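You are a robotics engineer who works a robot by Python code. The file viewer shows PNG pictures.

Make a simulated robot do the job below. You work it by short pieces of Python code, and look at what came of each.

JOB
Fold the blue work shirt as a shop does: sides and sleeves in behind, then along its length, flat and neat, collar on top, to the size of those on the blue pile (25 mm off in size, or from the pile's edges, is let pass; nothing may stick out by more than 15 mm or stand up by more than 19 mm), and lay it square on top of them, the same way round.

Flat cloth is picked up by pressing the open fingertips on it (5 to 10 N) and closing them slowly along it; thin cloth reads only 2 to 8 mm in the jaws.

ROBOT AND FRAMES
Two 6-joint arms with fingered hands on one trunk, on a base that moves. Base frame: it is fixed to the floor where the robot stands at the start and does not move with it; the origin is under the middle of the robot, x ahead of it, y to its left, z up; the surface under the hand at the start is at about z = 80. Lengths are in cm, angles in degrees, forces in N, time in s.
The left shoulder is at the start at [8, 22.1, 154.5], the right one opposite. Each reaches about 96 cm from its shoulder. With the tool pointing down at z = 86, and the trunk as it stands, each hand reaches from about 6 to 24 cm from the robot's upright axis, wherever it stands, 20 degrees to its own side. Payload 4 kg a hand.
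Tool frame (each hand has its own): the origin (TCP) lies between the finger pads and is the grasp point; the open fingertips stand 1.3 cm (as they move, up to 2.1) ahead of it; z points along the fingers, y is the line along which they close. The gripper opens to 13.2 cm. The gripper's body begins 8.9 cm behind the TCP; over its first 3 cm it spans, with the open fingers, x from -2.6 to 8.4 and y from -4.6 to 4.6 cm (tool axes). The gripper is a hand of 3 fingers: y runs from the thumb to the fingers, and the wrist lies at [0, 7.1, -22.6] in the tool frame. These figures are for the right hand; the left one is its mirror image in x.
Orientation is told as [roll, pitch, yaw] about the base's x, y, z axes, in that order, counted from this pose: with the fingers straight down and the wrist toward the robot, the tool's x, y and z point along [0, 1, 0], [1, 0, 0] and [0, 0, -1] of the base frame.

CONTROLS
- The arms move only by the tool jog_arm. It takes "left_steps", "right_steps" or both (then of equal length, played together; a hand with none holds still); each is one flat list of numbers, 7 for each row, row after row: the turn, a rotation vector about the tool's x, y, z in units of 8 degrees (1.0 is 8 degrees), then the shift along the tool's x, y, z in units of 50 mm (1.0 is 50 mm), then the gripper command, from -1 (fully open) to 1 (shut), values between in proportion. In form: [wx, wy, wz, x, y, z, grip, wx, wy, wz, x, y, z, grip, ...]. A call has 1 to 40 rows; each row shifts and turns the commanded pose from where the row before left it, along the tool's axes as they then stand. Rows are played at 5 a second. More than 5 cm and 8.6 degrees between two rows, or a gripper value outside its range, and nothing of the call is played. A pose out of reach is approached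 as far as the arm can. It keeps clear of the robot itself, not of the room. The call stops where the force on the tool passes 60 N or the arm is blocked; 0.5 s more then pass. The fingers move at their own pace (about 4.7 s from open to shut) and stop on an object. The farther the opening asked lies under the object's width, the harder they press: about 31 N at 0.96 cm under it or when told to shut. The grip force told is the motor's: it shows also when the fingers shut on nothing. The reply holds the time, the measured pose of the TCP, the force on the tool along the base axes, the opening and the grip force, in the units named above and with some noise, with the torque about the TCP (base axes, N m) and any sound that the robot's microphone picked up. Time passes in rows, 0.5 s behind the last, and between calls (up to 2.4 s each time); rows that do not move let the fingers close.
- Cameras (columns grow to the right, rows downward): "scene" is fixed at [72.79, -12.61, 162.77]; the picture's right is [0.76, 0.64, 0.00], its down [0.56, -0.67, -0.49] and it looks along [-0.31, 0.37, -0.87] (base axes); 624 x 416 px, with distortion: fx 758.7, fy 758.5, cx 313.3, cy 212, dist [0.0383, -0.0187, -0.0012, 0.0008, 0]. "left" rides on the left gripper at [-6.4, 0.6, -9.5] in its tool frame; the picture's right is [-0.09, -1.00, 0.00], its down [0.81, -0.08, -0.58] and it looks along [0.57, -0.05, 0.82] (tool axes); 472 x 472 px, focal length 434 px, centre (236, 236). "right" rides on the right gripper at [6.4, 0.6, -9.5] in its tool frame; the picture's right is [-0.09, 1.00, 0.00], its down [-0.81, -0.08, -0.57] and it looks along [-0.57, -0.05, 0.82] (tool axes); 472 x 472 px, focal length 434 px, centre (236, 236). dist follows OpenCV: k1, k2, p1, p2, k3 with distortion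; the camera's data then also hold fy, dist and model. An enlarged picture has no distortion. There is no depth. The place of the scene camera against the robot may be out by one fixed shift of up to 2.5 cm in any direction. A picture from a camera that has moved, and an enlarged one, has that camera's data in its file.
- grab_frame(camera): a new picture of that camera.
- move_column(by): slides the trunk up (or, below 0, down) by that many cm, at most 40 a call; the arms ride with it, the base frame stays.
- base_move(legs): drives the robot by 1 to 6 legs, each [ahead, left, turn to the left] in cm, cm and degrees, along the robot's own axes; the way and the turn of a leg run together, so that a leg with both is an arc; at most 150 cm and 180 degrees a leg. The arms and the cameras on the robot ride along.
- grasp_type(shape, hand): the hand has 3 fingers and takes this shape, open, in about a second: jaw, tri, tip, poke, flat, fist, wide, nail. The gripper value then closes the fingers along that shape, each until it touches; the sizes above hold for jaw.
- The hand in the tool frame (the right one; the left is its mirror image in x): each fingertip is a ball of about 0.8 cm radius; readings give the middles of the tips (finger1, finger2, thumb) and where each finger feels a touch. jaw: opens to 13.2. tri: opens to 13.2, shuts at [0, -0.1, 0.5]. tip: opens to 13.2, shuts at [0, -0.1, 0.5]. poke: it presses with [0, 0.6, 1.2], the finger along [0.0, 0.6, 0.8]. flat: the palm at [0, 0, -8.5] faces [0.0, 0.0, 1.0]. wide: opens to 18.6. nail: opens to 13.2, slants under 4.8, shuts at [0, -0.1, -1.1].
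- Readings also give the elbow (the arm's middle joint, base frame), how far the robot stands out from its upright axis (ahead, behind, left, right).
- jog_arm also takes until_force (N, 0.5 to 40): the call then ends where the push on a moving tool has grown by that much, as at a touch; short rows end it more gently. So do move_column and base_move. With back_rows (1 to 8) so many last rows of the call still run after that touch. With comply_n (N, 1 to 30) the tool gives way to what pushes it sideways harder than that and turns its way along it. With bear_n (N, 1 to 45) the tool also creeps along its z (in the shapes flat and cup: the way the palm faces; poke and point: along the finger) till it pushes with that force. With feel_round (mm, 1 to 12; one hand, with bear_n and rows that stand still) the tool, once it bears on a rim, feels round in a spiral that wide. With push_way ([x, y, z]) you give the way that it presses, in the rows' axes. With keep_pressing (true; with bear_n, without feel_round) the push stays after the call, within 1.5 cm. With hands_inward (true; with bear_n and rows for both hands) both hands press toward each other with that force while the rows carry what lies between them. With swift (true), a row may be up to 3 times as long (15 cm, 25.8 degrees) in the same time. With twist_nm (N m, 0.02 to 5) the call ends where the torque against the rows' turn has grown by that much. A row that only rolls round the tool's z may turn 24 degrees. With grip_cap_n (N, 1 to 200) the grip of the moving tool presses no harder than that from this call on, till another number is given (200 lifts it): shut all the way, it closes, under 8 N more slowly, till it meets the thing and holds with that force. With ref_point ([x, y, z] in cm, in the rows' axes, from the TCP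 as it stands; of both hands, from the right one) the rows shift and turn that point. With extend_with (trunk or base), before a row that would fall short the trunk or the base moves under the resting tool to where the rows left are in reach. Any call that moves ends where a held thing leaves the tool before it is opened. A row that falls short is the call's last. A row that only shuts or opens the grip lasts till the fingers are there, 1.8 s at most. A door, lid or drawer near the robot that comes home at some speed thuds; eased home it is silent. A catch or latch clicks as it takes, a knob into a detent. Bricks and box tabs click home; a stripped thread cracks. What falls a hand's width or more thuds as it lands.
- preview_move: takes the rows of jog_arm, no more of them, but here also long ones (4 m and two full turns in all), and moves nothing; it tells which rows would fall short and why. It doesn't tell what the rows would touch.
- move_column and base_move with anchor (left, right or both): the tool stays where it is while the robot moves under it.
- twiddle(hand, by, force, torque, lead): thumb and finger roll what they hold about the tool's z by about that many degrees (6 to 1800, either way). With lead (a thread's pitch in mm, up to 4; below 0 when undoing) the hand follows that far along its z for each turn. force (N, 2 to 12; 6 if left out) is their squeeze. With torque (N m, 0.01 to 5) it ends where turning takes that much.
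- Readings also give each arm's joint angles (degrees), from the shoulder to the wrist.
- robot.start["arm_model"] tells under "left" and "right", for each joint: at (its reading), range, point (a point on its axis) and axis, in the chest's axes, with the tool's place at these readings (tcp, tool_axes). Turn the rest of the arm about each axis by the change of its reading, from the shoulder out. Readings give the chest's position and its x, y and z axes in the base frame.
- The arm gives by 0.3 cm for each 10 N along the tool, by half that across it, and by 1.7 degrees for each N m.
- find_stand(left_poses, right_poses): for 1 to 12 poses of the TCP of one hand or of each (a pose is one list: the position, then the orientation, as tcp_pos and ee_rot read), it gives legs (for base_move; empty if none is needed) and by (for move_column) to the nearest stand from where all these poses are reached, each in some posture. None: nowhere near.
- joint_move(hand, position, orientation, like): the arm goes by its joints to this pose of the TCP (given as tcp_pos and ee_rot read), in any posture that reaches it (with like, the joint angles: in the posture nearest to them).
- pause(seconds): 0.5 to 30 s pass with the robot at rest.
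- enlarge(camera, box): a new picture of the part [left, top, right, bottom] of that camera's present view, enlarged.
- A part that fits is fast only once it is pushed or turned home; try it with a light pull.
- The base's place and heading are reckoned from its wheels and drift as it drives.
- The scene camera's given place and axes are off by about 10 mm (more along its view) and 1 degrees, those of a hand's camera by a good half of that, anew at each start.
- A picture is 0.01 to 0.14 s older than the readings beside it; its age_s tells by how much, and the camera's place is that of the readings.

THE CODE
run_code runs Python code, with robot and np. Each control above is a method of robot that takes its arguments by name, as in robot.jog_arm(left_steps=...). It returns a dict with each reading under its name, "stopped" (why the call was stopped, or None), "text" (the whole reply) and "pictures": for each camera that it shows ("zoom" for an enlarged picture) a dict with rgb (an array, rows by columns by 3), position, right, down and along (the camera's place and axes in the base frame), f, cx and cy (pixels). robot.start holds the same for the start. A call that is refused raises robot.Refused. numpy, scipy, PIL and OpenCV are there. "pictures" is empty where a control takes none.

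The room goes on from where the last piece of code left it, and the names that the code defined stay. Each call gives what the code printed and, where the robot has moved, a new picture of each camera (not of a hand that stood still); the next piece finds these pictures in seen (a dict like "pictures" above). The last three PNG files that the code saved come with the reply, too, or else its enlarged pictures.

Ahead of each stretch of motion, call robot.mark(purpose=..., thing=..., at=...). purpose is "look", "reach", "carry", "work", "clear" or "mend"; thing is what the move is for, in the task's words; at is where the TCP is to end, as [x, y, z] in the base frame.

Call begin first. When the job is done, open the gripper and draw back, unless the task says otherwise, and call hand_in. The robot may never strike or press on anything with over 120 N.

Request:
begin()

```text
The code runs in /workdir/runs/start0.
clock: 0.0
left_tcp_pos: [72.91, 22.06, 101.98]
left_ee_rot: [0.0, -28.7, -0.1]
left_wrist_force: [0.0, 0.0, 0.0]
left_moment: [0.0, 0.0, 0.0]
left_gripper_width: 13.2
left_grip_force: 0.1
left_shape: jaw
left_fingertips: [[-1.15, 7.41, 0.51], [1.23, 7.4, 0.48], [0.01, -7.46, 0.39]]
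left_joint angles: [0.0, 36.6, 0.0, 57.7, 0.0, -105.3, 0.0]
left_elbow: [33.4, 22.1, 126.7]
right_tcp_pos: [66.43, -15.75, 101.73]
right_ee_rot: [0.0, 0.1, 0.0]
right_wrist_force: [0.0, 0.0, 0.0]
right_moment: [0.0, 0.0, 0.0]
right_gripper_width: 13.2
right_grip_force: 0.0
right_shape: jaw
right_fingertips: [[1.2, 7.35, 0.49], [-1.08, 7.34, 0.56], [-0.05, -7.55, 0.42]]
right_joint angles: [-5.5, 55.7, 0.0, 20.3, 4.0, -115.7, 5.9]
right_elbow: [41.0, -18.9, 136.5]
trunk travel left (down, up): [-79.8, 4.2]
robot x, y, heading: [0.58, -0.36, -0.1]
stands out: [81.0, 29.0, 29.0, 30.0]
chest position: [0.6, 0.03, 154.53]
chest axes: [[1.0, 0.0, -0.0039], [0.0, 1.0, -0.0002], [0.0039, 0.0002, 1.0]]
at 0 s; pictures: scene, right, left
```

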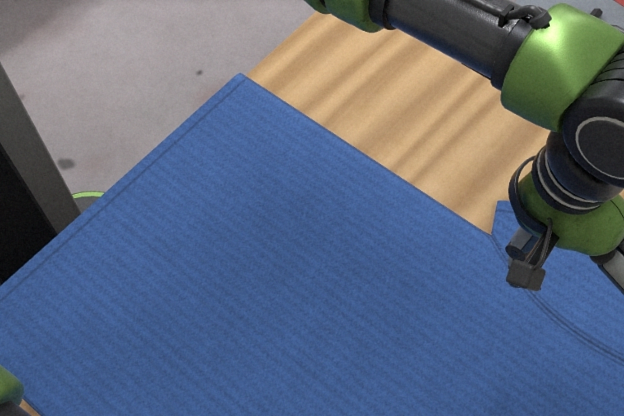

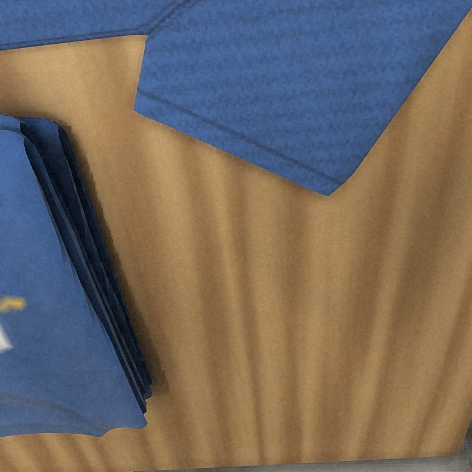

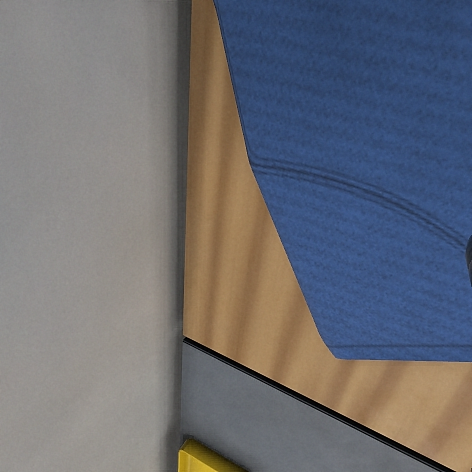

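```python
import numpy as np, cv2, json
from PIL import Image
s=robot.start
print(s.keys())
for k,p in s['pictures'].items():
    print(k,{kk:(vv if kk!='rgb' else vv.shape) for kk,vv in p.items()})
print(s['arm_model'])
print(s['text'])
```

```text
dict_keys(['stopped', 'text', 'clock', 'left_tcp_pos', 'left_ee_rot', 'left_wrist_force', 'left_moment', 'left_gripper_width', 'left_grip_force', 'left_shape', 'left_fingertips', 'left_joint angles', 'left_elbow', 'right_tcp_pos', 'right_ee_rot', 'right_wrist_force', 'right_moment', 'right_gripper_width', 'right_grip_force', 'right_shape', 'right_fingertips', 'right_joint angles', 'right_elbow', 'trunk travel left (down, up)', 'robot x, y, heading', 'stands out', 'chest position', 'chest axes', 'pictures', 'arm_model'])
scene {'position': array([ 72.79, -12.61, 162.77]), 'right': array([0.7649, 0.6441, 0.    ]), 'down': array([ 0.5631, -0.6687, -0.4856]), 'along': array([-0.3128,  0.3714, -0.8742]), 'f': 758.7, 'cx': 313.3, 'cy': 212.0, 'fy': 758.5, 'dist': array([ 0.0383, -0.0187, -0.0012,  0.0008,  0.    ]), 'model': 'radial', 'age_s': 0.074, 'rgb': (416, 624, 3)}
right {'position': array([ 67.15,  -9.49, 111.27]), 'right': array([ 0.9957, -0.0921, -0.0026]), 'down': array([-0.0739, -0.8152,  0.5743]), 'along': array([-0.0551, -0.5717, -0.8186]), 'f': 434.4, 'cx': 236.0, 'cy': 236.0, 'age_s': 0.097, 'rgb': (472, 472, 3)}
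left {'position': array([ 68.75,  15.75, 110.53]), 'right': array([-0.8736, -0.0917, -0.4779]), 'down': array([-0.342 ,  0.8144,  0.4687]), 'along': array([ 0.3463,  0.5729, -0.7429]), 'f': 434.4, 'cx': 236.0, 'cy': 236.0, 'age_s': 0.076, 'rgb': (472, 472, 3)}
{'left': {'at': [-0.04, 36.59, 0.0, 57.66, 0.0, -105.33, -0.02], 'range': [[-107.0, 107.0], [-66.0, 124.0], [0.0, 0.0], [2.0, 147.0], [-164.0, 164.0], [-115.0, 115.0], [-172.0, 172.0]], 'point': [[7.36, 22.05, 10.41], [7.4, 22.05, 0.05], [14.14, 22.05, -8.96], [32.91, 22.04, -27.7], [44.11, 22.04, -30.63], [67.3, 22.02, -28.82], [65.98, 22.02, -35.69]], 'axis': [[-0.0039, -0.0002, 1.0], [-0.0006, -1.0, -0.0002], [0.0, 0.0, 0.0], [-0.0006, -1.0, -0.0002], [-0.997, 0.0006, -0.078], [-0.0006, -1.0, -0.0002], [0.1884, -0.0003, 0.9821]], 'slides': [False, False, False, False, False, False, False], 'tcp': [72.11, 22.02, -51.96], 'tool_axes': [[0.001, 1.0, 0.0001], [0.8734, -0.0009, 0.4869], [0.4869, -0.0004, -0.8734]]}, 'right': {'at': [-5.54, 55.67, 0.0, 20.34, 3.96, -115.73, 5.95], 'range': [[-107.0, 107.0], [-66.0, 124.0], [0.0, 0.0], [2.0, 147.0], [-164.0, 164.0], [-115.0, 115.0], [-172.0, 172.0]], 'point': [[7.36, -22.11, 10.4], [7.4, -22.11, 0.04], [16.67, -21.21, -6.27], [40.42, -18.91, -17.85], [50.1, -17.98, -24.14], [72.58, -15.8, -29.67], [68.11, -15.8, -35.06]], 'axis': [[0.0039, 0.0002, -1.0], [0.0965, -0.9953, 0.0002], [0.0, 0.0, 0.0], [0.0965, -0.9953, 0.0002], [0.9667, 0.0937, -0.238], [0.0799, -0.9946, -0.0668], [-0.6385, 0.0004, -0.7696]], 'slides': [False, False, False, False, False, False, False], 'tcp': [65.64, -15.78, -52.27], 'tool_axes': [[-0.0002, 1.0, 0.0007], [1.0, 0.0002, 0.0055], [0.0055, 0.0007, -1.0]]}}
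clock: 0.0
left_tcp_pos: [72.91, 22.06, 101.98]
left_ee_rot: [0.0, -28.7, -0.1]
left_wrist_force: [0.0, 0.0, 0.0]
left_moment: [0.0, 0.0, 0.0]
left_gripper_width: 13.2
left_grip_force: 0.1
left_shape: jaw
left_fingertips: [[-1.15, 7.41, 0.51], [1.23, 7.4, 0.48], [0.01, -7.46, 0.39]]
left_joint angles: [0.0, 36.6, 0.0, 57.7, 0.0, -105.3, 0.0]
left_elbow: [33.4, 22.1, 126.7]
right_tcp_pos: [66.43, -15.75, 101.73]
right_ee_rot: [0.0, 0.1, 0.0]
right_wrist_force: [0.0, 0.0, 0.0]
right_moment: [0.0, 0.0, 0.0]
right_gripper_width: 13.2
right_grip_force: 0.0
right_shape: jaw
right_fingertips: [[1.2, 7.35, 0.49], [-1.08, 7.34, 0.56], [-0.05, -7.55, 0.42]]
right_joint angles: [-5.5, 55.7, 0.0, 20.3, 4.0, -115.7, 5.9]
right_elbow: [41.0, -18.9, 136.5]
trunk travel left (down, up): [-79.8, 4.2]
robot x, y, heading: [0.58, -0.36, -0.1]
stands out: [81.0, 29.0, 29.0, 30.0]
chest position: [0.6, 0.03, 154.53]
chest axes: [[1.0, 0.0, -0.0039], [0.0, 1.0, -0.0002], [0.0039, 0.0002, 1.0]]
at 0 s; pictures: none, as the robot has not moved
```

```python
import numpy as np, cv2
from PIL import Image, ImageDraw
def proj(p,P):
    P=np.asarray(P,float); d=P-p['position']
    x=d@p['right']; y=d@p['down']; z=d@p['along']
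    z=np.where(z<1e-3,np.nan,z)
    a=x/z;b=y/z
    if 'dist' in p and p['dist'] is not None:
        k1,k2,p1,p2,k3=p['dist']; r2=a*a+b*b
        rad=1+k1*r2+k2*r2**2+k3*r2**3
        rad=np.where(r2>1.0,np.nan,rad)
        a,b=a*rad+2*p1*a*b+p2*(r2+2*a*a), b*rad+p1*(r2+2*b*b)+2*p2*a*b
    return np.stack([p['f']*a+p['cx'],p.get('fy',p['f'])*b+p['cy']],-1)
def ray(p,u,v):
    if 'dist' in p and p['dist'] is not None:
        K=np.array([[p['f'],0,p['cx']],[0,p.get('fy',p['f']),p['cy']],[0,0,1]])
        a,b=cv2.undistortPoints(np.array([[[u,v]]],float),K,np.array(p['dist']))[0,0]
    else:
        a=(u-p['cx'])/p['f'];b=(v-p['cy'])/p.get('fy',p['f'])
    d=a*p['right']+b*p['down']+p['along']
    return d/np.linalg.norm(d)
def hit(p,u,v,z=80.):
    d=ray(p,u,v); t=(z-p['position'][2])/d[2]
    return p['position']+t*d
def ortho(p,z=80.,xr=(10,120),yr=(-70,70),s=7):
    # image: up=+x, left=+y
    xs=np.arange(xr[1],xr[0],-1/s); ys=np.arange(yr[1],yr[0],-1/s)
    X,Y=np.meshgrid(xs,ys,indexing='ij')
    uv=proj(p,np.stack([X,Y,np.full_like(X,z)],-1))
    uv=np.nan_to_num(uv,nan=-100).astype(np.float32)
    im=cv2.remap(p['rgb'],uv[...,0],uv[...,1],cv2.INTER_LINEAR)
    h,w=p['rgb'].shape[:2]
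    m=(uv[...,0]>=0)&(uv[...,0]<w-1)&(uv[...,1]>=0)&(uv[...,1]<h-1)
    return im,m
def grid(im,xr,yr,s,step=10):
    im=Image.fromarray(im.copy()); d=ImageDraw.Draw(im,'RGBA')
    for x in range(int(np.ceil(xr[0]/step)*step),int(xr[1])+1,step):
        r=(xr[1]-x)*s; d.line([(0,r),(im.size[0],r)],fill=(255,255,255,70)); d.text((2,r+1),str(x),fill=(255,255,0,255))
    for y in range(int(np.ceil(yr[0]/step)*step),int(yr[1])+1,step):
        c=(yr[1]-y)*s; d.line([(c,0),(c,im.size[1])],fill=(255,255,255,70)); d.text((c+2,2),str(y),fill=(255,255,0,255))
    return im
def mosaic(ps,z=80.,xr=(10,120),yr=(-70,70),s=7,name='m.png',step=10):
    out=None
    for p in ps:
        im,m=ortho(p,z,xr,yr,s)
        if out is None: out=np.zeros_like(im)
        out[m]=im[m]
    g=grid(out,xr,yr,s,step); g.save(name); return out
P0=robot.start['pictures']
mosaic([P0['scene'],P0['left'],P0['right']],name='m.png');
```

```text
at 0 s; pictures: m.png
```

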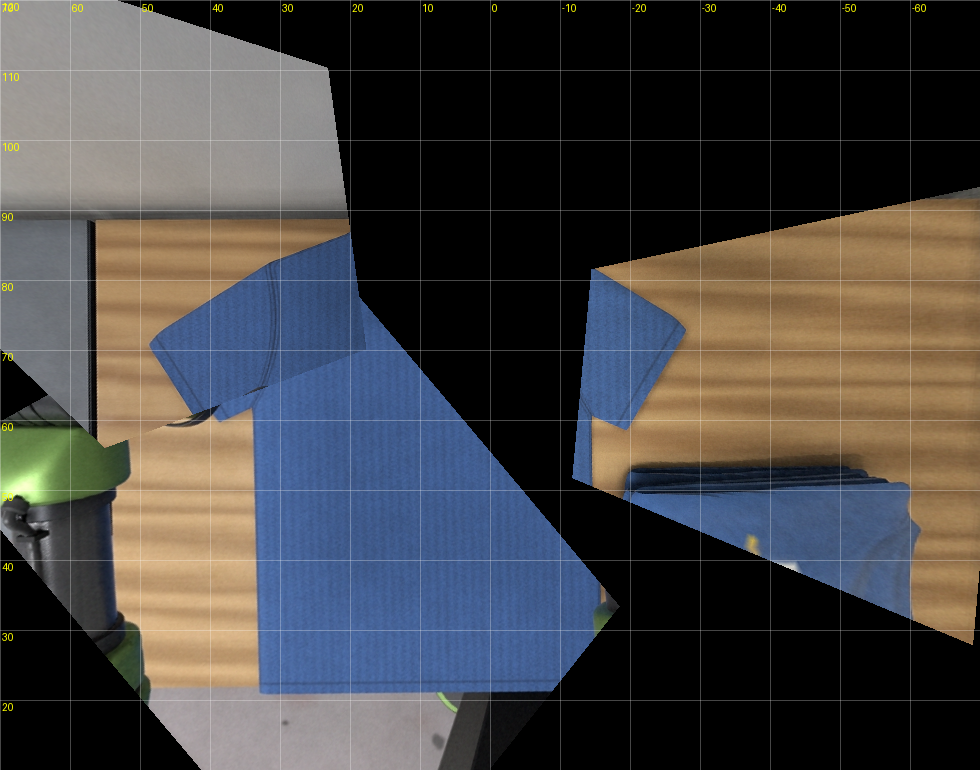

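```python
a=robot.enlarge(camera='right',box=[0,100,200,472])
b=robot.enlarge(camera='scene',box=[0,50,300,320])
c=robot.enlarge(camera='scene',box=[400,150,624,416])
for n,r in zip('abc',(a,b,c)):
    p=r['pictures']['zoom']; print(p['rgb'].shape,p['f'],p['cx'],p['cy'])
    Image.fromarray(p['rgb']).save(n+'.png')
```

```text
(472, 472, 3) 551.2 299.4 172.6
(414, 624, 3) 1164.5 489.1 248.0
(414, 624, 3) 1182.3 127.2 96.4
at 0 s; pictures: a.png, b.png, c.png
```

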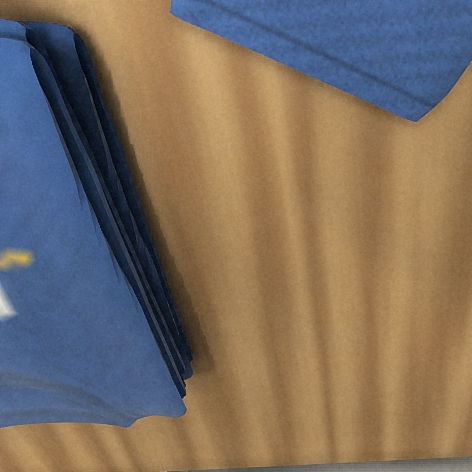

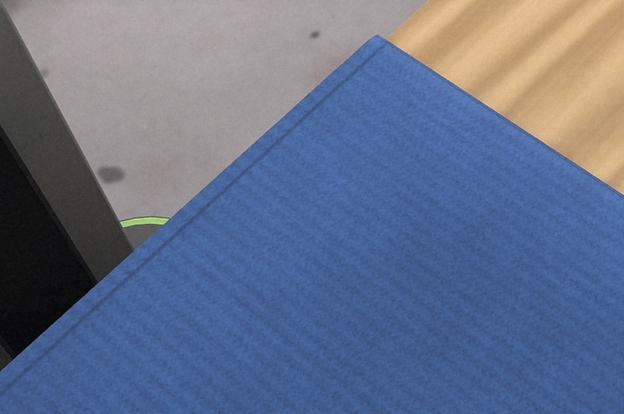

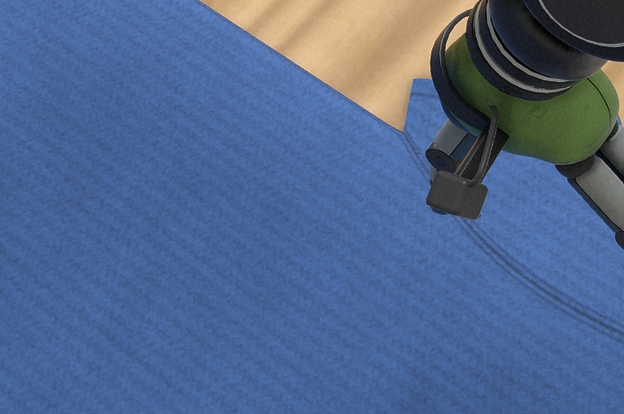

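```python
from scipy.spatial.transform import Rotation as Rot
from scipy.optimize import least_squares
R0=np.array([[0,1,0],[1,0,0],[0,0,-1]],float).T
def rpy2R(rpy): return Rot.from_euler('xyz',rpy,degrees=True).as_matrix()@R0
def R2rpy(R): return Rot.from_matrix(R@R0.T).as_euler('xyz',degrees=True)
AM=robot.start['arm_model']
IDX=[0,1,3,4,5,6]
def _rm(a,t):
    a=np.asarray(a,float);a=a/np.linalg.norm(a);K=np.array([[0,-a[2],a[1]],[a[2],0,-a[0]],[-a[1],a[0],0]])
    return np.eye(3)+np.sin(t)*K+(1-np.cos(t))*K@K
def fk(h,q,full=False):
    m=AM[h]; R=np.eye(3); t=np.zeros(3); pts=[]
    for i,j in enumerate(IDX):
        p=np.array(m['point'][j]); pts.append(R@p+t)
        Rj=_rm(m['axis'][j],np.radians(q[i]-m['at'][j]))
        t=R@(p-Rj@p)+t; R=R@Rj
    P=R@np.array(m['tcp'])+t; Rt=R@np.array(m['tool_axes']).T
    return (P,Rt,np.array(pts)) if full else (P,Rt)
LIM={h:np.array([AM[h]['range'][j] for j in IDX]) for h in AM}
def ik(h,P,R,chest,q0):
    Pc=np.asarray(P,float)-np.asarray(chest,float)
    def f(q):
        p,r=fk(h,q); return np.r_[p-Pc,Rot.from_matrix(r@R.T).as_rotvec()*30]
    lo,hi=LIM[h][:,0],LIM[h][:,1]
    s=least_squares(f,np.clip(q0,lo+.01,hi-.01),bounds=(lo,hi),max_nfev=60,xtol=1e-4,ftol=1e-4)
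    return s.x,np.linalg.norm(s.fun)
def qof(r,h): return np.array(r[h+'_joint angles'])[IDX]
s=robot.start
for h in('left','right'):
    p,r=fk(h,qof(s,h)); print(p+np.array(s['chest position']),R2rpy(r)); print(rpy2R(s[h+'_ee_rot']).T)
import time;t0=time.time()
for cz in (150,135,120):
  print('chest',cz)
  for P in ([25,33,81],[25,10,81],[25,-14,81],[50,20,81],[72,45,81],[72,20,81],[72,-3,81],[82,20,81]):
    out=''
    for sg in (1,-1):
        q=np.array([0,30,60,0,-100,0.]); o=[]
        for yaw in range(0,181,30):
            q,e=ik('left',P,rpy2R([0,0,sg*yaw]),[0.6,0,cz],q)
            o.append(('%4d'%(sg*yaw)) if e<0.3 else '   .')
        out=out+''.join(o[1:]) if sg==-1 else ''.join(o[::-1])
    print(P,out)
print(time.time()-t0)
```

```text
[ 72.7481249   22.09820092 102.6112125 ] [ 1.03421046e-02 -2.92186488e+01 -2.15920858e-03]
[[ 1.74532837e-03  9.99998477e-01  5.42101086e-20]
 [ 8.77144828e-01 -1.53090808e-03  4.80223497e-01]
 [ 4.80222766e-01 -8.38147692e-04 -8.77146164e-01]]
[ 66.25804155 -15.7646789  102.26982811] [ 0.11224346 -0.33132225 -0.00211259]
[[ 0.          1.          0.        ]
 [ 0.99999848  0.         -0.00174533]
 [-0.00174533  0.         -0.99999848]]
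chest 150
[25, 33, 81]  180 150 120  90   .   .   . -30 -60 -90-120   .   .
[25, 10, 81]    .   . 120  90  60  30   .   .   . -90-120-150-180
[25, -14, 81]    .   .   .  90  60  30   0 -30   . -90-120-150-180
[50, 20, 81]    . 150 120  90  60  30   0 -30 -60 -90-120-150   .
[72, 45, 81]    .   .   .   .   .   .   .   .   .   .   .   .   .
[72, 20, 81]    .   .   .   .   .   .   .   .   .   .   .   .   .
[72, -3, 81]    .   .   .   .   .   .   .   .   .   .   .   .   .
[82, 20, 81]    .   .   .   .   .   .   .   .   .   .   .   .   .
chest 135
[25, 33, 81]  180 150 120   .   .   .   .   . -60 -90-120   .   .
[25, 10, 81]    .   . 120  90  60   .   .   .   .   .-120-150-180
[25, -14, 81]    .   .   .  90  60  30   .   .   .   .   .-150-180
[50, 20, 81]    . 150 120  90   .   .   .   .   . -90-120-150   .
[72, 45, 81]    .   .   .   .   .   .   .   .   .   .   .   .   .
[72, 20, 81]    .   .   .  90   .   .   .   .   . -90   .   .   .
[72, -3, 81]    .   .   .   .   .   .   .   .   .   .   .-150   .
[82, 20, 81]    .   .   .   .   .   .   .   .   .   .   .   .   .
chest 120
[25, 33, 81]    .   .   .   .   .   .   .   .   .   .   .   .   .
[25, 10, 81]    .   .   .   .   .   .   .   .   .   .   .   .   .
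[25, -14, 81]    .   .   .  90  60   .   .   .   .   .   .   .-180
[50, 20, 81]    . 150 120   .   .   .   .   .   .   .-120-150   .
[72, 45, 81]    .   .   .   .   .   .   .   . -60   .   .   .   .
[72, 20, 81]    .   .   .   .   .  30   . -30   .   .   .   .   .
[72, -3, 81]    .   .   .   .  60   .   .   .   .   .   .   .   .
[82, 20, 81]    .   .   .   .   .   .   .   .   .   .   .   .   .
4.646566390991211
at 0 s; pictures: none, as the robot has not moved
```

```python
# closed-form IK (spherical wrist); zero configuration from the model
def setup(h):
    m=AM[h]; q=np.array(m['at'])[IDX]
    P,R,pts=fk(h,q,True)
    return R.T@(pts[4]-P), R.T@np.array(m['axis'][6])
WR={h:setup(h) for h in AM}; print(WR)
L1,L2=37.69,34.41
def aik(h,P,R,base=(0.6,0,0),cz=155.1):
    """base=(x,y,heading); returns list of (q,margin)"""
    Rb=Rot.from_euler('z',base[2],degrees=True).as_matrix()
    Pc=Rb.T@(np.asarray(P,float)-np.array([base[0],base[1],cz])); Rc=Rb.T@R
    W=Pc+Rc@WR[h][0]; sg=1 if h=='left' else -1
    d=W-np.array([7.4,sg*22.08,0.05]); rr=np.hypot(d[0],d[1]); D=np.hypot(rr,d[2])
    if D>L1+L2-0.05 or D<20: return []
    bend=np.degrees(np.arccos((D*D-L1*L1-L2*L2)/(2*L1*L2)))
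    al=np.degrees(np.arctan2(L2*np.sin(np.radians(bend)),L1+L2*np.cos(np.radians(bend))))
    sols=[]
    for az,r_ in ((np.degrees(np.arctan2(d[1],d[0])),rr),(np.degrees(np.arctan2(-d[1],-d[0])),-rr)):
        el=np.degrees(np.arctan2(d[2],r_)); 
        if el>90: el-=360
        up=el-al
        q1=sg*az; q2=up+47.41+36.59; q4=bend-45.54+57.66
        if abs(q1)>107 or not -66<q2<124 or not 2<q4<147: continue
        _,Rz=fk(h,[q1,q2,q4,0,0,0])
        # wrist axes at zero wrist angles, in the tool frame
        a5,a6,a7=WAX[h]
        M=Rz.T@Rc
        B=np.stack([a5,a6,np.cross(a5,a6)],1)
        e=Rot.from_matrix(B.T@M@B).as_euler('XYX',degrees=True)
        s7=np.sign(a7@a5)
        for (a,b,c) in ((e[0],e[1],e[2]),(e[0]+180,-e[1],e[2]+180)):
            a=(a+180)%360-180;c=(s7*c+180)%360-180
            q=np.array([q1,q2,q4,a,b,c])
            mg=min((q-LIM[h][:,0]).min(),(LIM[h][:,1]-q).min(),bend)
            sols.append((q,mg))
    return sols
WAX={}
for h in AM:
    q=np.array([0,36,57,0,0,0.]);_,Rz=fk(h,q);ax=[]
    for i in(3,4,5):
        qq=q.copy();qq[i]+=10;_,R1=fk(h,qq);v=Rot.from_matrix(Rz.T@R1).as_rotvec();ax.append(v/np.linalg.norm(v))
    ax[1]-=ax[0]*(ax[0]@ax[1]);ax[1]/=np.linalg.norm(ax[1])
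    WAX[h]=ax
for h in AM:
    print(aik(h,s[h+'_tcp_pos'],rpy2R(s[h+'_ee_rot']),cz=154.53), qof(s,h))
import warnings; warnings.filterwarnings('ignore')
for cz in (150,142,135,128):
  print('chest',cz)
  for P in ([20,22,81],[20,0,81],[20,-10,81],[30,22,81],[40,22,81],[50,22,81],[60,22,81],[66,22,81],[72,22,81],[78,22,81]):
    o=''
    for yaw in range(-180,181,20):
        ss=[m for q,m in aik('left',P,rpy2R([0,0,yaw]),cz=cz) if m>2 and q[4]<0]
        o+=('%5d'%yaw) if ss else '    .'
    print(P,o)
```

```text
{'left': (array([-2.4960000e-03,  7.0658120e+00, -2.2552465e+01]), array([-1.3390000e-05,  6.4273332e-01, -7.6603406e-01])), 'right': (array([-5.5680000e-03,  7.0642960e+00, -2.2561844e+01]), array([-1.1020000e-05, -6.4273272e-01,  7.6608853e-01]))}
[(array([-1.36979485e-02,  3.74704656e+01,  5.51968889e+01,  1.79990120e+02,
        1.04185982e+02,  1.79907555e+02]), np.float64(-15.990120458598483)), (array([-1.36979485e-02,  3.74704656e+01,  5.51968889e+01, -9.87954140e-03,
       -1.04185982e+02, -9.24454222e-02]), np.float64(10.814017582967239))] [   0.    36.6   57.7    0.  -105.3    0. ]
[] [  -5.5   55.7   20.3    4.  -115.7    5.9]
chest 150
[20, 22, 81]     . -160 -140 -120 -100  -80  -60  -40    .    .    .   40   60   80  100  120  140  160    .
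[20, 0, 81]  -180 -160 -140 -120    .    .    .    .    .    0   20   40   60   80  100    .  140  160  180
[20, -10, 81]  -180 -160 -140 -120    .    .    .    .  -20    0   20   40   60   80  100  120  140  160  180
[30, 22, 81]     . -160 -140 -120 -100  -80  -60    .    .    .    .    .   60   80  100  120  140  160    .
[40, 22, 81]     . -160 -140 -120 -100  -80  -60    .    .    .    .    .   60   80  100  120  140  160    .
[50, 22, 81]     . -160 -140 -120 -100  -80  -60  -40  -20    .   20   40   60   80  100  120  140  160    .
[60, 22, 81]     . -160 -140 -120 -100  -80    .    .    .    .    .    .    .   80  100  120  140  160    .
[66, 22, 81]     . -160 -140 -120    .    .    .    .    .    .    .    .    .    .    .  120  140  160    .
[72, 22, 81]     .    .    .    .    .    .    .    .    .    .    .    .    .    .    .    .    .    .    .
[78, 22, 81]     .    .    .    .    .    .    .    .    .    .    .    .    .    .    .    .    .    .    .
chest 142
[20, 22, 81]     . -160 -140 -120 -100  -80    .    .    .    .    .    .    .   80  100  120  140  160    .
[20, 0, 81]  -180 -160 -140    .    .    .    .    .    .    .   20   40   60   80  100    .  140  160  180
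[20, -10, 81]  -180 -160 -140    .    .    .    .    .    .    0   20   40   60   80  100  120  140  160  180
[30, 22, 81]     . -160 -140 -120 -100  -80    .    .    .    .    .    .    .   80  100  120  140  160    .
[40, 22, 81]     . -160 -140 -120 -100  -80    .    .    .    .    .    .    .   80  100  120  140  160    .
[50, 22, 81]     . -160 -140 -120 -100  -80    .    .    .    .    .    .    .   80  100  120  140  160    .
[60, 22, 81]     . -160 -140 -120 -100  -80  -60  -40    .    .    .   40   60   80  100  120  140  160    .
[66, 22, 81]     . -160 -140 -120 -100  -80    .    .    .    .    .    .    .   80  100  120  140  160    .
[72, 22, 81]     . -160 -140 -120    .    .    .    .    .    .    .    .    .    .    .  120  140  160    .
[78, 22, 81]     .    .    .    .    .    .    .    .    .    .    .    .    .    .    .    .    .    .    .
chest 135
[20, 22, 81]     . -160 -140 -120 -100    .    .    .    .    .    .    .    .    .  100  120  140  160    .
[20, 0, 81]  -180 -160    .    .    .    .    .    .    .    .    .   40   60   80  100    .  140  160  180
[20, -10, 81]  -180 -160    .    .    .    .    .    .    .    .   20   40   60   80  100  120  140  160  180
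[30, 22, 81]     . -160 -140 -120 -100    .    .    .    .    .    .    .    .    .  100  120  140  160    .
[40, 22, 81]     . -160 -140 -120 -100    .    .    .    .    .    .    .    .    .  100  120  140  160    .
[50, 22, 81]     . -160 -140 -120 -100    .    .    .    .    .    .    .    .    .  100  120  140  160    .
[60, 22, 81]     . -160 -140 -120 -100  -80    .    .    .    .    .    .    .   80  100  120  140  160    .
[66, 22, 81]     . -160 -140 -120 -100  -80  -60  -40  -20    .   20   40   60   80  100  120  140  160    .
[72, 22, 81]     . -160 -140 -120 -100    .    .    .    .    .    .    .    .    .  100  120  140  160    .
[78, 22, 81]     . -160 -140    .    .    .    .    .    .    .    .    .    .    .    .    .  140  160    .
chest 128
[20, 22, 81]     .    .    .    .    .    .    .    .    .    .    .    .    .    .    .    .    .    .    .
[20, 0, 81]  -180    .    .    .    .    .    .    .    .    .    .    .   60   80  100    .  140  160  180
[20, -10, 81]  -180    .    .    .    .    .    .    .    .    .    .   40   60   80  100  120  140  160  180
[30, 22, 81]     . -160 -140 -120    .    .    .    .    .    .    .    .    .    .    .  120  140  160    .
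[40, 22, 81]     . -160 -140 -120    .    .    .    .    .    .    .    .    .    .    .  120  140  160    .
[50, 22, 81]     . -160 -140 -120 -100    .    .    .    .    .    .    .    .    .  100  120  140  160    .
[60, 22, 81]     . -160 -140 -120 -100    .    .    .    .    .    .    .    .    .  100  120  140  160    .
[66, 22, 81]     . -160 -140 -120 -100  -80    .    .    .    .    .    .    .   80  100  120  140  160    .
[72, 22, 81]     . -160 -140 -120 -100  -80    .    .    .    .    .    .    .   80  100  120  140  160    .
[78, 22, 81]     . -160 -140 -120    .    .    .    .    .    .    .    .    .    .    .  120  140  160    .
at 0 s; pictures: none, as the robot has not moved
```

```python
from scipy.spatial.transform import Slerp
from scipy.interpolate import CubicSpline, PchipInterpolator
ST=dict(robot.start)
def upd(r):
    for k,v in r.items():
        if k not in('pictures','text'): ST[k]=v
    return r
def pose(h): return np.array(ST[h+'_tcp_pos'],float), rpy2R(ST[h+'_ee_rot'])
def g_of(w): return float(np.clip(1-2*w/13.2,-1,1))
GR={'left':-1.,'right':-1.}
def mkrows(start,poses,grips):
    P,R=start; out=[]
    for (p,r),g in zip(poses,grips):
        d=R.T@(np.asarray(p)-P); w=Rot.from_matrix(R.T@r).as_rotvec(degrees=True)
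        out+= list(w/8)+list(d/5)+[float(g)]
        P,R=np.asarray(p),r
    return [float(x) for x in out]
def ease(n,a=0.3):
    t=(np.arange(n)+0.5)/n; v=np.minimum(1,np.minimum(t,1-t)/a+0.15); v=np.sin(v*np.pi/2)
    return np.cumsum(v)/v.sum()
def path(keys,n,ts=None,u=None):
    """keys: list of (P,R); smooth path in n rows"""
    Ps=np.array([k[0] for k in keys],float); Rs=Rot.from_matrix([k[1] for k in keys])
    if ts is None:
        d=np.linalg.norm(np.diff(Ps,axis=0),axis=1); a=np.degrees((Rs[:-1].inv()*Rs[1:]).magnitude())*0.5
        ts=np.r_[0,np.cumsum(np.maximum(np.maximum(d,a),1e-3))]
    ts=np.array(ts,float)/ts[-1]
    u=np.clip(ease(n) if u is None else u,0,1)
    return list(zip(PchipInterpolator(ts,Ps)(u),Slerp(ts,Rs)(u).as_matrix()))
def base_now(): return tuple(ST['robot x, y, heading'])
def chk(h,poses,base=None,cz=None,verbose=False):
    base=base or base_now(); cz=(ST['chest position'][2] if cz is None else cz)-0.55
    res=[]
    for P,R in poses:
        ss=[(q,m) for q,m in aik(h,P,R,base,cz) if q[4]<0]
        if not ss: res.append((None,-99)); continue
        res.append(max(ss,key=lambda t:t[1]))
    if verbose:
        for (P,R),(q,m) in zip(poses,res): print(np.round(P,1),np.round(R2rpy(R)),None if q is None else np.round(q),round(m,1))
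    return np.array([m for q,m in res])
def show(r):
    o='t=%.1f stop=%s'%(r.get('clock',0),r.get('stopped'))
    for h in('left','right'):
        if h+'_tcp_pos' in r: o+='\n %s p=%s rot=%s F=%s w=%s gf=%s q=%s'%(h[0],r[h+'_tcp_pos'],r[h+'_ee_rot'],r[h+'_wrist_force'],r[h+'_gripper_width'],r[h+'_grip_force'],r.get(h+'_joint angles'))
    print(o,'\n base',r.get('robot x, y, heading'),'chest',r.get('chest position'))
def steps(L=None,R=None,gl=None,gr=None):
    kw={}
    for h,ps,g in(('left',L,gl),('right',R,gr)):
        if ps is None: continue
        n=len(ps)
        if g is None: g=GR[h]
        g=np.full(n,g) if np.isscalar(g) else np.asarray(g)
        kw[h+'_steps']=mkrows(pose(h),ps,g)
    return kw
def go(L=None,R=None,gl=None,gr=None,quiet=False,**opt):
    kw=steps(L,R,gl,gr)
    r=robot.jog_arm(**kw,**opt); upd(r)
    for h in('left','right'):
        if h+'_steps' in kw: GR[h]=kw[h+'_steps'][-1]
    if not quiet: show(r)
    return r
def prev(L=None,R=None,gl=None,gr=None):
    r=robot.preview_move(**steps(L,R,gl,gr)); print(r['text'][:900]); return r
def K(P,rpy): return (np.array(P,float),rpy2R(rpy))
def camat(h,P,R):
    sg=1 if h=='right' else -1
    return dict(position=P+R@np.array([6.4*sg,0.6,-9.5]),right=R@np.array([-0.092,0.996*sg,0]),down=R@np.array([-0.815*sg,-0.075,-0.574]),along=R@np.array([-0.572*sg,-0.053,0.819]),f=434.4,cx=236,cy=236)
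pile=np.array([[28,-19,85],[53,-19,85],[53,-54,85],[28,-54,85.]])
for P,rpy in (([62,-33,114],[0,-8,-90]),([60,-30,113],[0,-10,-80]),([60,-28,113],[0,-10,-75])):
    k=K(P,rpy); print(np.round(proj(camat('right',*k),pile)).tolist()); chk('right',[k],verbose=True)
coll=np.array([[87,20,80],[87,0,80],[70,9.5,80],[62,33.5,80],[62,-14,80.],[72,48,80]])
for P,rpy in (([63,-3,112],[0,-30,0]),([60,0,114],[0,-33,-10]),([58,0,114],[0,-35,0])):
    k=K(P,rpy); print(np.round(proj(camat('left',*k),coll)).tolist()); chk('left',[k],verbose=True)
```

```text
[[117.0, 345.0], [49.0, 160.0], [419.0, 108.0], [390.0, 299.0]]
[ 62. -33. 114.] [  0.  -8. -90.] [  15.   33.   84.   37. -121.   93.] -5.9
[[77.0, 335.0], [41.0, 122.0], [421.0, 129.0], [361.0, 315.0]]
[ 60. -30. 113.] [  0. -10. -80.] [  11.   29.   89.   35. -125.   88.] -10.2
[[69.0, 330.0], [58.0, 112.0], [425.0, 150.0], [351.0, 328.0]]
[ 60. -28. 113.] [ -0. -10. -75.] [   9.   29.   89.   35. -127.   85.] -11.7
[[184.0, 201.0], [188.0, 36.0], [321.0, 166.0], [341.0, 355.0], [509.0, -124.0], [258.0, 387.0]]
[ 63.  -3. 112.] [  0. -30.   0.] [ -26.   32.   83.    5. -124.   29.] -8.7
[[213.0, 207.0], [199.0, 48.0], [337.0, 148.0], [387.0, 346.0], [469.0, -168.0], [309.0, 394.0]]
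[ 60.   0. 114.] [  0. -33. -10.] [ -24.   25.   98.    2. -129.   16.] -14.2
[[191.0, 164.0], [197.0, -1.0], [319.0, 126.0], [337.0, 321.0], [497.0, -179.0], [259.0, 356.0]]
[ 58.   0. 114.] [  0. -35.   0.] [ -27.   22.  102.    3. -128.   29.] -13.2
at 0 s; pictures: none, as the robot has not moved
```

```python
rng=np.random.default_rng(0)
def search(h,pts,cen,sig,ref,n=2500,mpx=25,cz=None,base=None):
    best=[]
    for i in range(n):
        v=np.array(cen)+rng.normal(size=6)*sig
        k=K(v[:3],v[3:]); uv=proj(camat(h,*k),pts)
        if np.isnan(uv).any() or uv.min()<mpx or uv.max()>472-mpx: continue
        m=chk(h,[k],cz=cz,base=base)[0]
        if m<4: continue
        c=np.linalg.norm(v[:3]-ref[0])+0.3*np.degrees(Rot.from_matrix(k[1].T@ref[1]).magnitude())
        best.append((c,np.round(v),round(m),np.round(uv).tolist()))
    best.sort(key=lambda t:t[0]); return best[:5]
pile2=np.array([[25,-18,85],[54,-18,85],[54,-56,85],[25,-56,85.]])
for b in search('right',pile2,[64,-32,108,0,-10,-90],np.array([5,6,5,12,10,20]),K([66,-23,85],[0,0,-90]),n=15000): print(b)
coll=np.array([[88,20,80],[88,0,80],[68,0,80],[68,20,80.]])
for b in search('left',coll,[64,-2,106,0,-35,0],np.array([6,6,5,12,12,20]),K([55,5,100],[0,-25,20]),n=8000): print(b)
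```

```text
(np.float64(28.135907375791827), array([ 68., -24., 105., -11., -22., -79.]), 10, [[96.0, 403.0], [44.0, 212.0], [436.0, 146.0], [360.0, 319.0]])
(np.float64(28.90646670081768), array([  69.,  -27.,  104.,   -5.,  -29., -102.]), 23, [[193.0, 436.0], [66.0, 299.0], [439.0, 75.0], [427.0, 270.0]])
(np.float64(29.018175749045188), array([ 67., -31., 107.,  -0., -17., -94.]), 11, [[140.0, 446.0], [34.0, 264.0], [442.0, 137.0], [417.0, 338.0]])
(np.float64(29.269452240014488), array([  68.,  -33.,  103.,   -6.,  -23., -104.]), 22, [[181.0, 439.0], [33.0, 314.0], [441.0, 86.0], [437.0, 285.0]])
(np.float64(29.594974071543945), array([  66.,  -23.,  104.,   -2.,  -33., -104.]), 20, [[214.0, 422.0], [84.0, 268.0], [438.0, 26.0], [433.0, 236.0]])
(np.float64(12.082764701219302), array([ 56.,  -1., 101., -18., -30.,  16.]), 10, [[27.0, 219.0], [55.0, 33.0], [230.0, 109.0], [164.0, 312.0]])
(np.float64(12.155034922258366), array([ 57.,   1.,  99., -12., -32.,   4.]), 9, [[59.0, 246.0], [55.0, 50.0], [244.0, 93.0], [209.0, 321.0]])
(np.float64(13.228036466993618), array([ 57.,   2., 103., -11., -42.,   6.]), 13, [[145.0, 213.0], [158.0, 33.0], [330.0, 77.0], [275.0, 293.0]])
(np.float64(13.500313919097817), array([ 57.,   1.,  99.,  -6., -38.,  -2.]), 13, [[107.0, 239.0], [90.0, 52.0], [268.0, 83.0], [248.0, 311.0]])
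(np.float64(13.751754372253185), array([ 57.,   0.,  98.,  -4., -38.,  -1.]), 15, [[101.0, 229.0], [83.0, 37.0], [268.0, 78.0], [242.0, 308.0]])
at 0 s; pictures: none, as the robot has not moved
```

```python
kR=K([68,-29,107],[-2,-20,-92]); kL=K([58,0,103],[-5,-40,3])
pR=path([pose('right'),kR],17); pL=path([pose('left'),kL],17)
print(np.round(chk('right',pR)),np.round(chk('left',pL)))
prev(pL,pR);
```

```text
[-99.  -2.  -4.  -5.  -5.  -5.  -4.  -3.  -2.  -0.   2.   4.   6.   8.
   9.  11.  12.] [ 9.  9.  8.  7.  7.  6.  6.  6.  6.  6.  7.  7.  8.  8.  9.  9. 10.]
right hand would fall short: row 2, 3, 5 (row 2: joint 5 at its end (1 is at the shoulder); short by 0.4 cm and 2.0 degrees; another posture of the arm reaches the last pose; with extend_with the robot looks for a place from which the rows are in reach)
left fingertips at the last pose, as now bent (base frame): [[63.8, -1.0, 107.6], [63.8, 1.4, 107.4], [52.4, -0.4, 98.0]]
right fingertips at the last pose, as now bent (base frame): [[68.5, -36.2, 109.2], [66.1, -36.1, 109.3], [67.8, -22.1, 104.3]]
at 0 s; pictures: scene
```

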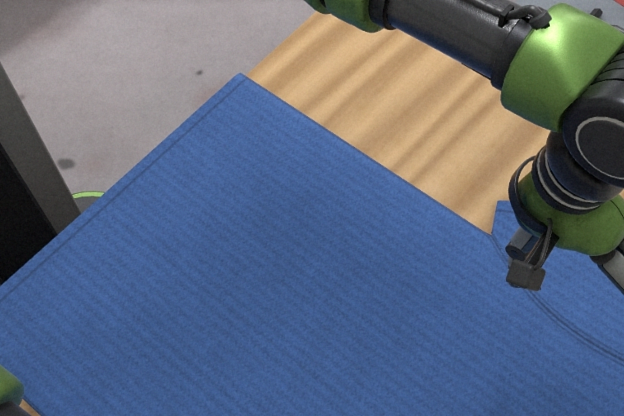

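```python
pR=path([pose('right'),K([68,-19,102.5],[-1,-14,-22]),kR],17)
print(np.round(chk('right',pR)))
r=prev(pL,pR)
if 'fall short' not in r['text']:
    robot.mark(purpose='look',thing='blue pile and the collar of the blue work shirt',at=[68,-29,107])
    r=go(pL,pR); P1=r['pictures']; print(P1.keys())
    mosaic([P1['scene'],P1['left'],P1['right']],xr=(10,100),yr=(-90,60),name='m.png');
```

```text
[ 0. -3. -3. -3. -2. -1. -0.  1.  2.  3.  4.  6.  7.  9. 10. 11. 12.]
right hand would fall short: row 2, 3, 4, 5 (row 2: joint 5 at its end (1 is at the shoulder); short by 0.6 cm and 4.0 degrees; another posture of the arm reaches the last pose; with extend_with the robot looks for a place from which the rows are in reach)
left fingertips at the last pose, as now bent (base frame): [[63.8, -1.0, 107.6], [63.8, 1.4, 107.4], [52.4, -0.4, 98.0]]
right fingertips at the last pose, as now bent (base frame): [[68.5, -36.2, 109.3], [66.1, -36.1, 109.3], [67.8, -22.1, 104.3]]
at 0 s; pictures: scene
```

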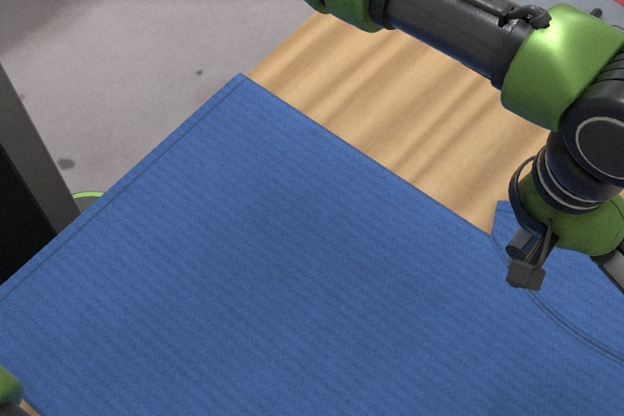

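```python
def fkw(h,q,base=None,cz=None):
    base=base or base_now(); cz=(ST['chest position'][2] if cz is None else cz)-0.55
    Rb=Rot.from_euler('z',base[2],degrees=True).as_matrix(); p,r=fk(h,q)
    r=Rot.from_matrix(r).as_matrix()
    return Rb@p+np.array([base[0],base[1],cz]),Rb@r
def qsol(h,k,base=None,cz=None):
    base=base or base_now(); c=(ST['chest position'][2] if cz is None else cz)-0.55
    ss=[(q,m) for q,m in aik(h,k[0],k[1],base,c) if q[4]<0]
    return max(ss,key=lambda t:t[1])[0]
def jpath(h,keys,n,u=None):
    k0=pose(h); qs=[qof(ST,h)]+[qsol(h,k) for k in keys]; ks=[k0]+list(keys)
    qs=np.array(qs); ts=np.r_[0,np.cumsum(np.abs(np.diff(qs,axis=0)).max(1))]; ts/=ts[-1]
    u=np.clip(ease(n) if u is None else u,0,1); Q=PchipInterpolator(ts,qs)(u)
    dP=[];dR=[]
    for q,k in zip(qs,ks):
        p,r=fkw(h,q); dP.append(k[0]-p); dR.append(Rot.from_matrix(k[1]@r.T).as_rotvec())
    dP=PchipInterpolator(ts,np.array(dP))(u); dR=PchipInterpolator(ts,np.array(dR))(u)
    out=[]
    for q,a,b in zip(Q,dP,dR):
        p,r=fkw(h,q); out.append((p+a,Rot.from_rotvec(b).as_matrix()@r))
    return out
pR=jpath('right',[kR],17)
chk('right',pR[::3],verbose=True)
r=prev(pL,pR)
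if 'fall short' not in r['text']:
    robot.mark(purpose='look',thing='blue pile and the collar of the blue work shirt',at=[68,-29,107])
    r=go(pL,pR); P1=r['pictures']; print(P1.keys())
    mosaic([P1['scene'],P1['left'],P1['right']],xr=(10,100),yr=(-90,60),name='m.png');
```

```text
[ 66.8 -16.2 101.7] [-1. -1. -2.] None -99
[ 68.8 -19.  102.1] [ -5.  -7. -16.] [  -4.   55.   24.    7. -112.   23.] 3.5
[ 70.1 -22.5 103.1] [ -8. -14. -34.] [  -2.   50.   35.   11. -110.   40.] 4.8
[ 70.2 -25.4 104.3] [ -7. -19. -53.] [   1.   46.   44.   14. -108.   58.] 7.0
[ 69.4 -27.7 105.7] [ -4. -21. -73.] [   3.   43.   53.   17. -106.   76.] 9.4
[ 68.2 -28.9 106.8] [ -2. -20. -90.] [   5.   40.   61.   20. -104.   90.] 11.4
every row is in reach
left fingertips at the last pose, as now bent (base frame): [[63.8, -1.0, 107.6], [63.8, 1.4, 107.4], [52.4, -0.4, 98.0]]
right fingertips at the last pose, as now bent (base frame): [[68.5, -36.2, 109.2], [66.1, -36.1, 109.3], [67.8, -22.1, 104.3]]
t=4.7 stop=None
 l p=[57.86, -0.04, 103.07] rot=[-4.7, -39.8, 3.0] F=[-0.7, 0.1, 0.2] w=13.2 gf=0.0 q=[-27.1, 12.1, 0.0, 94.8, 3.3, -105.2, 27.9]
 r p=[67.59, -29.02, 107.19] rot=[-2.1, -19.9, -91.9] F=[-1.4, 0.0, 0.9] w=13.2 gf=0.0 q=[5.6, 38.1, 0.0, 64.4, 20.6, -104.3, 92.2] 
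 base [0.58, -0.36, -0.1] chest [0.46, -0.1, 154.53]
dict_keys([])
Traceback (most recent call last):
  File "code10", line 29, in <module>
    mosaic([P1['scene'],P1['left'],P1['right']],xr=(10,100),yr=(-90,60),name='m.png');
            ~~^^^^^^^^^
KeyError: 'scene'
at 5 s; pictures: scene, right, left
```

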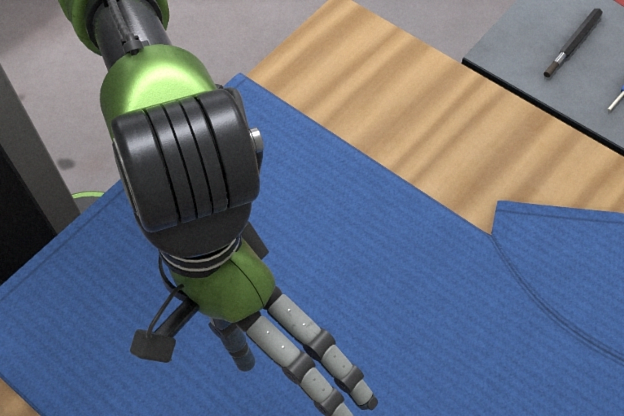

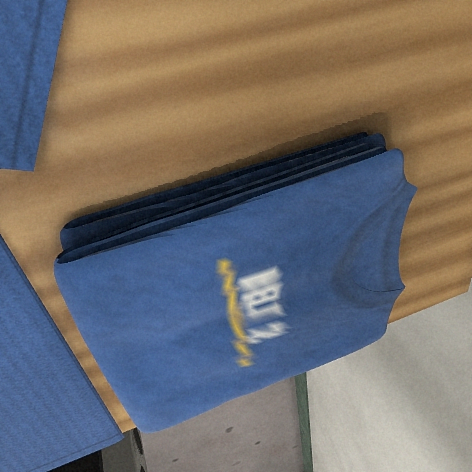

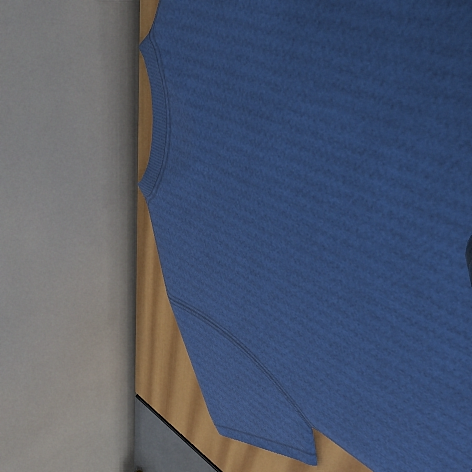

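```python
P1=dict(seen)
for k,p in P1.items(): print(k,{kk:(vv if kk!='rgb' else vv.shape) for kk,vv in p.items()})
mosaic([P1['scene'],P0['scene'],P1['left'],P1['right']],xr=(10,100),yr=(-90,60),name='m.png');
Image.fromarray(P1['right']['rgb']).resize((1416,1416),Image.BICUBIC).save('a.png')
Image.fromarray(P0['right']['rgb']).resize((1416,1416),Image.BICUBIC).save('b.png')
```

```text
scene {'position': array([ 72.79, -12.61, 162.77]), 'right': array([0.7649, 0.6441, 0.    ]), 'down': array([ 0.5631, -0.6687, -0.4856]), 'along': array([-0.3128,  0.3714, -0.8742]), 'f': 758.7, 'cx': 313.3, 'cy': 212.0, 'fy': 758.5, 'dist': array([ 0.0383, -0.0187, -0.0012,  0.0008,  0.    ]), 'model': 'radial', 'age_s': 0.099, 'rgb': (416, 624, 3)}
right {'position': array([ 74.46, -26.72, 116.15]), 'right': array([-0.1235, -0.9318,  0.3413]), 'down': array([-0.7836,  0.3026,  0.5425]), 'along': array([-0.6088, -0.2004, -0.7675]), 'f': 434.4, 'cx': 236.0, 'cy': 236.0, 'age_s': 0.089, 'rgb': (472, 472, 3)}
left {'position': array([ 52.11,  -5.86, 111.05]), 'right': array([-0.7638, -0.1322, -0.6318]), 'down': array([-0.4269,  0.8376,  0.3408]), 'along': array([ 0.4841,  0.53  , -0.6962]), 'f': 434.4, 'cx': 236.0, 'cy': 236.0, 'age_s': 0.102, 'rgb': (472, 472, 3)}
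at 5 s; pictures: m.png, a.png, b.png
```

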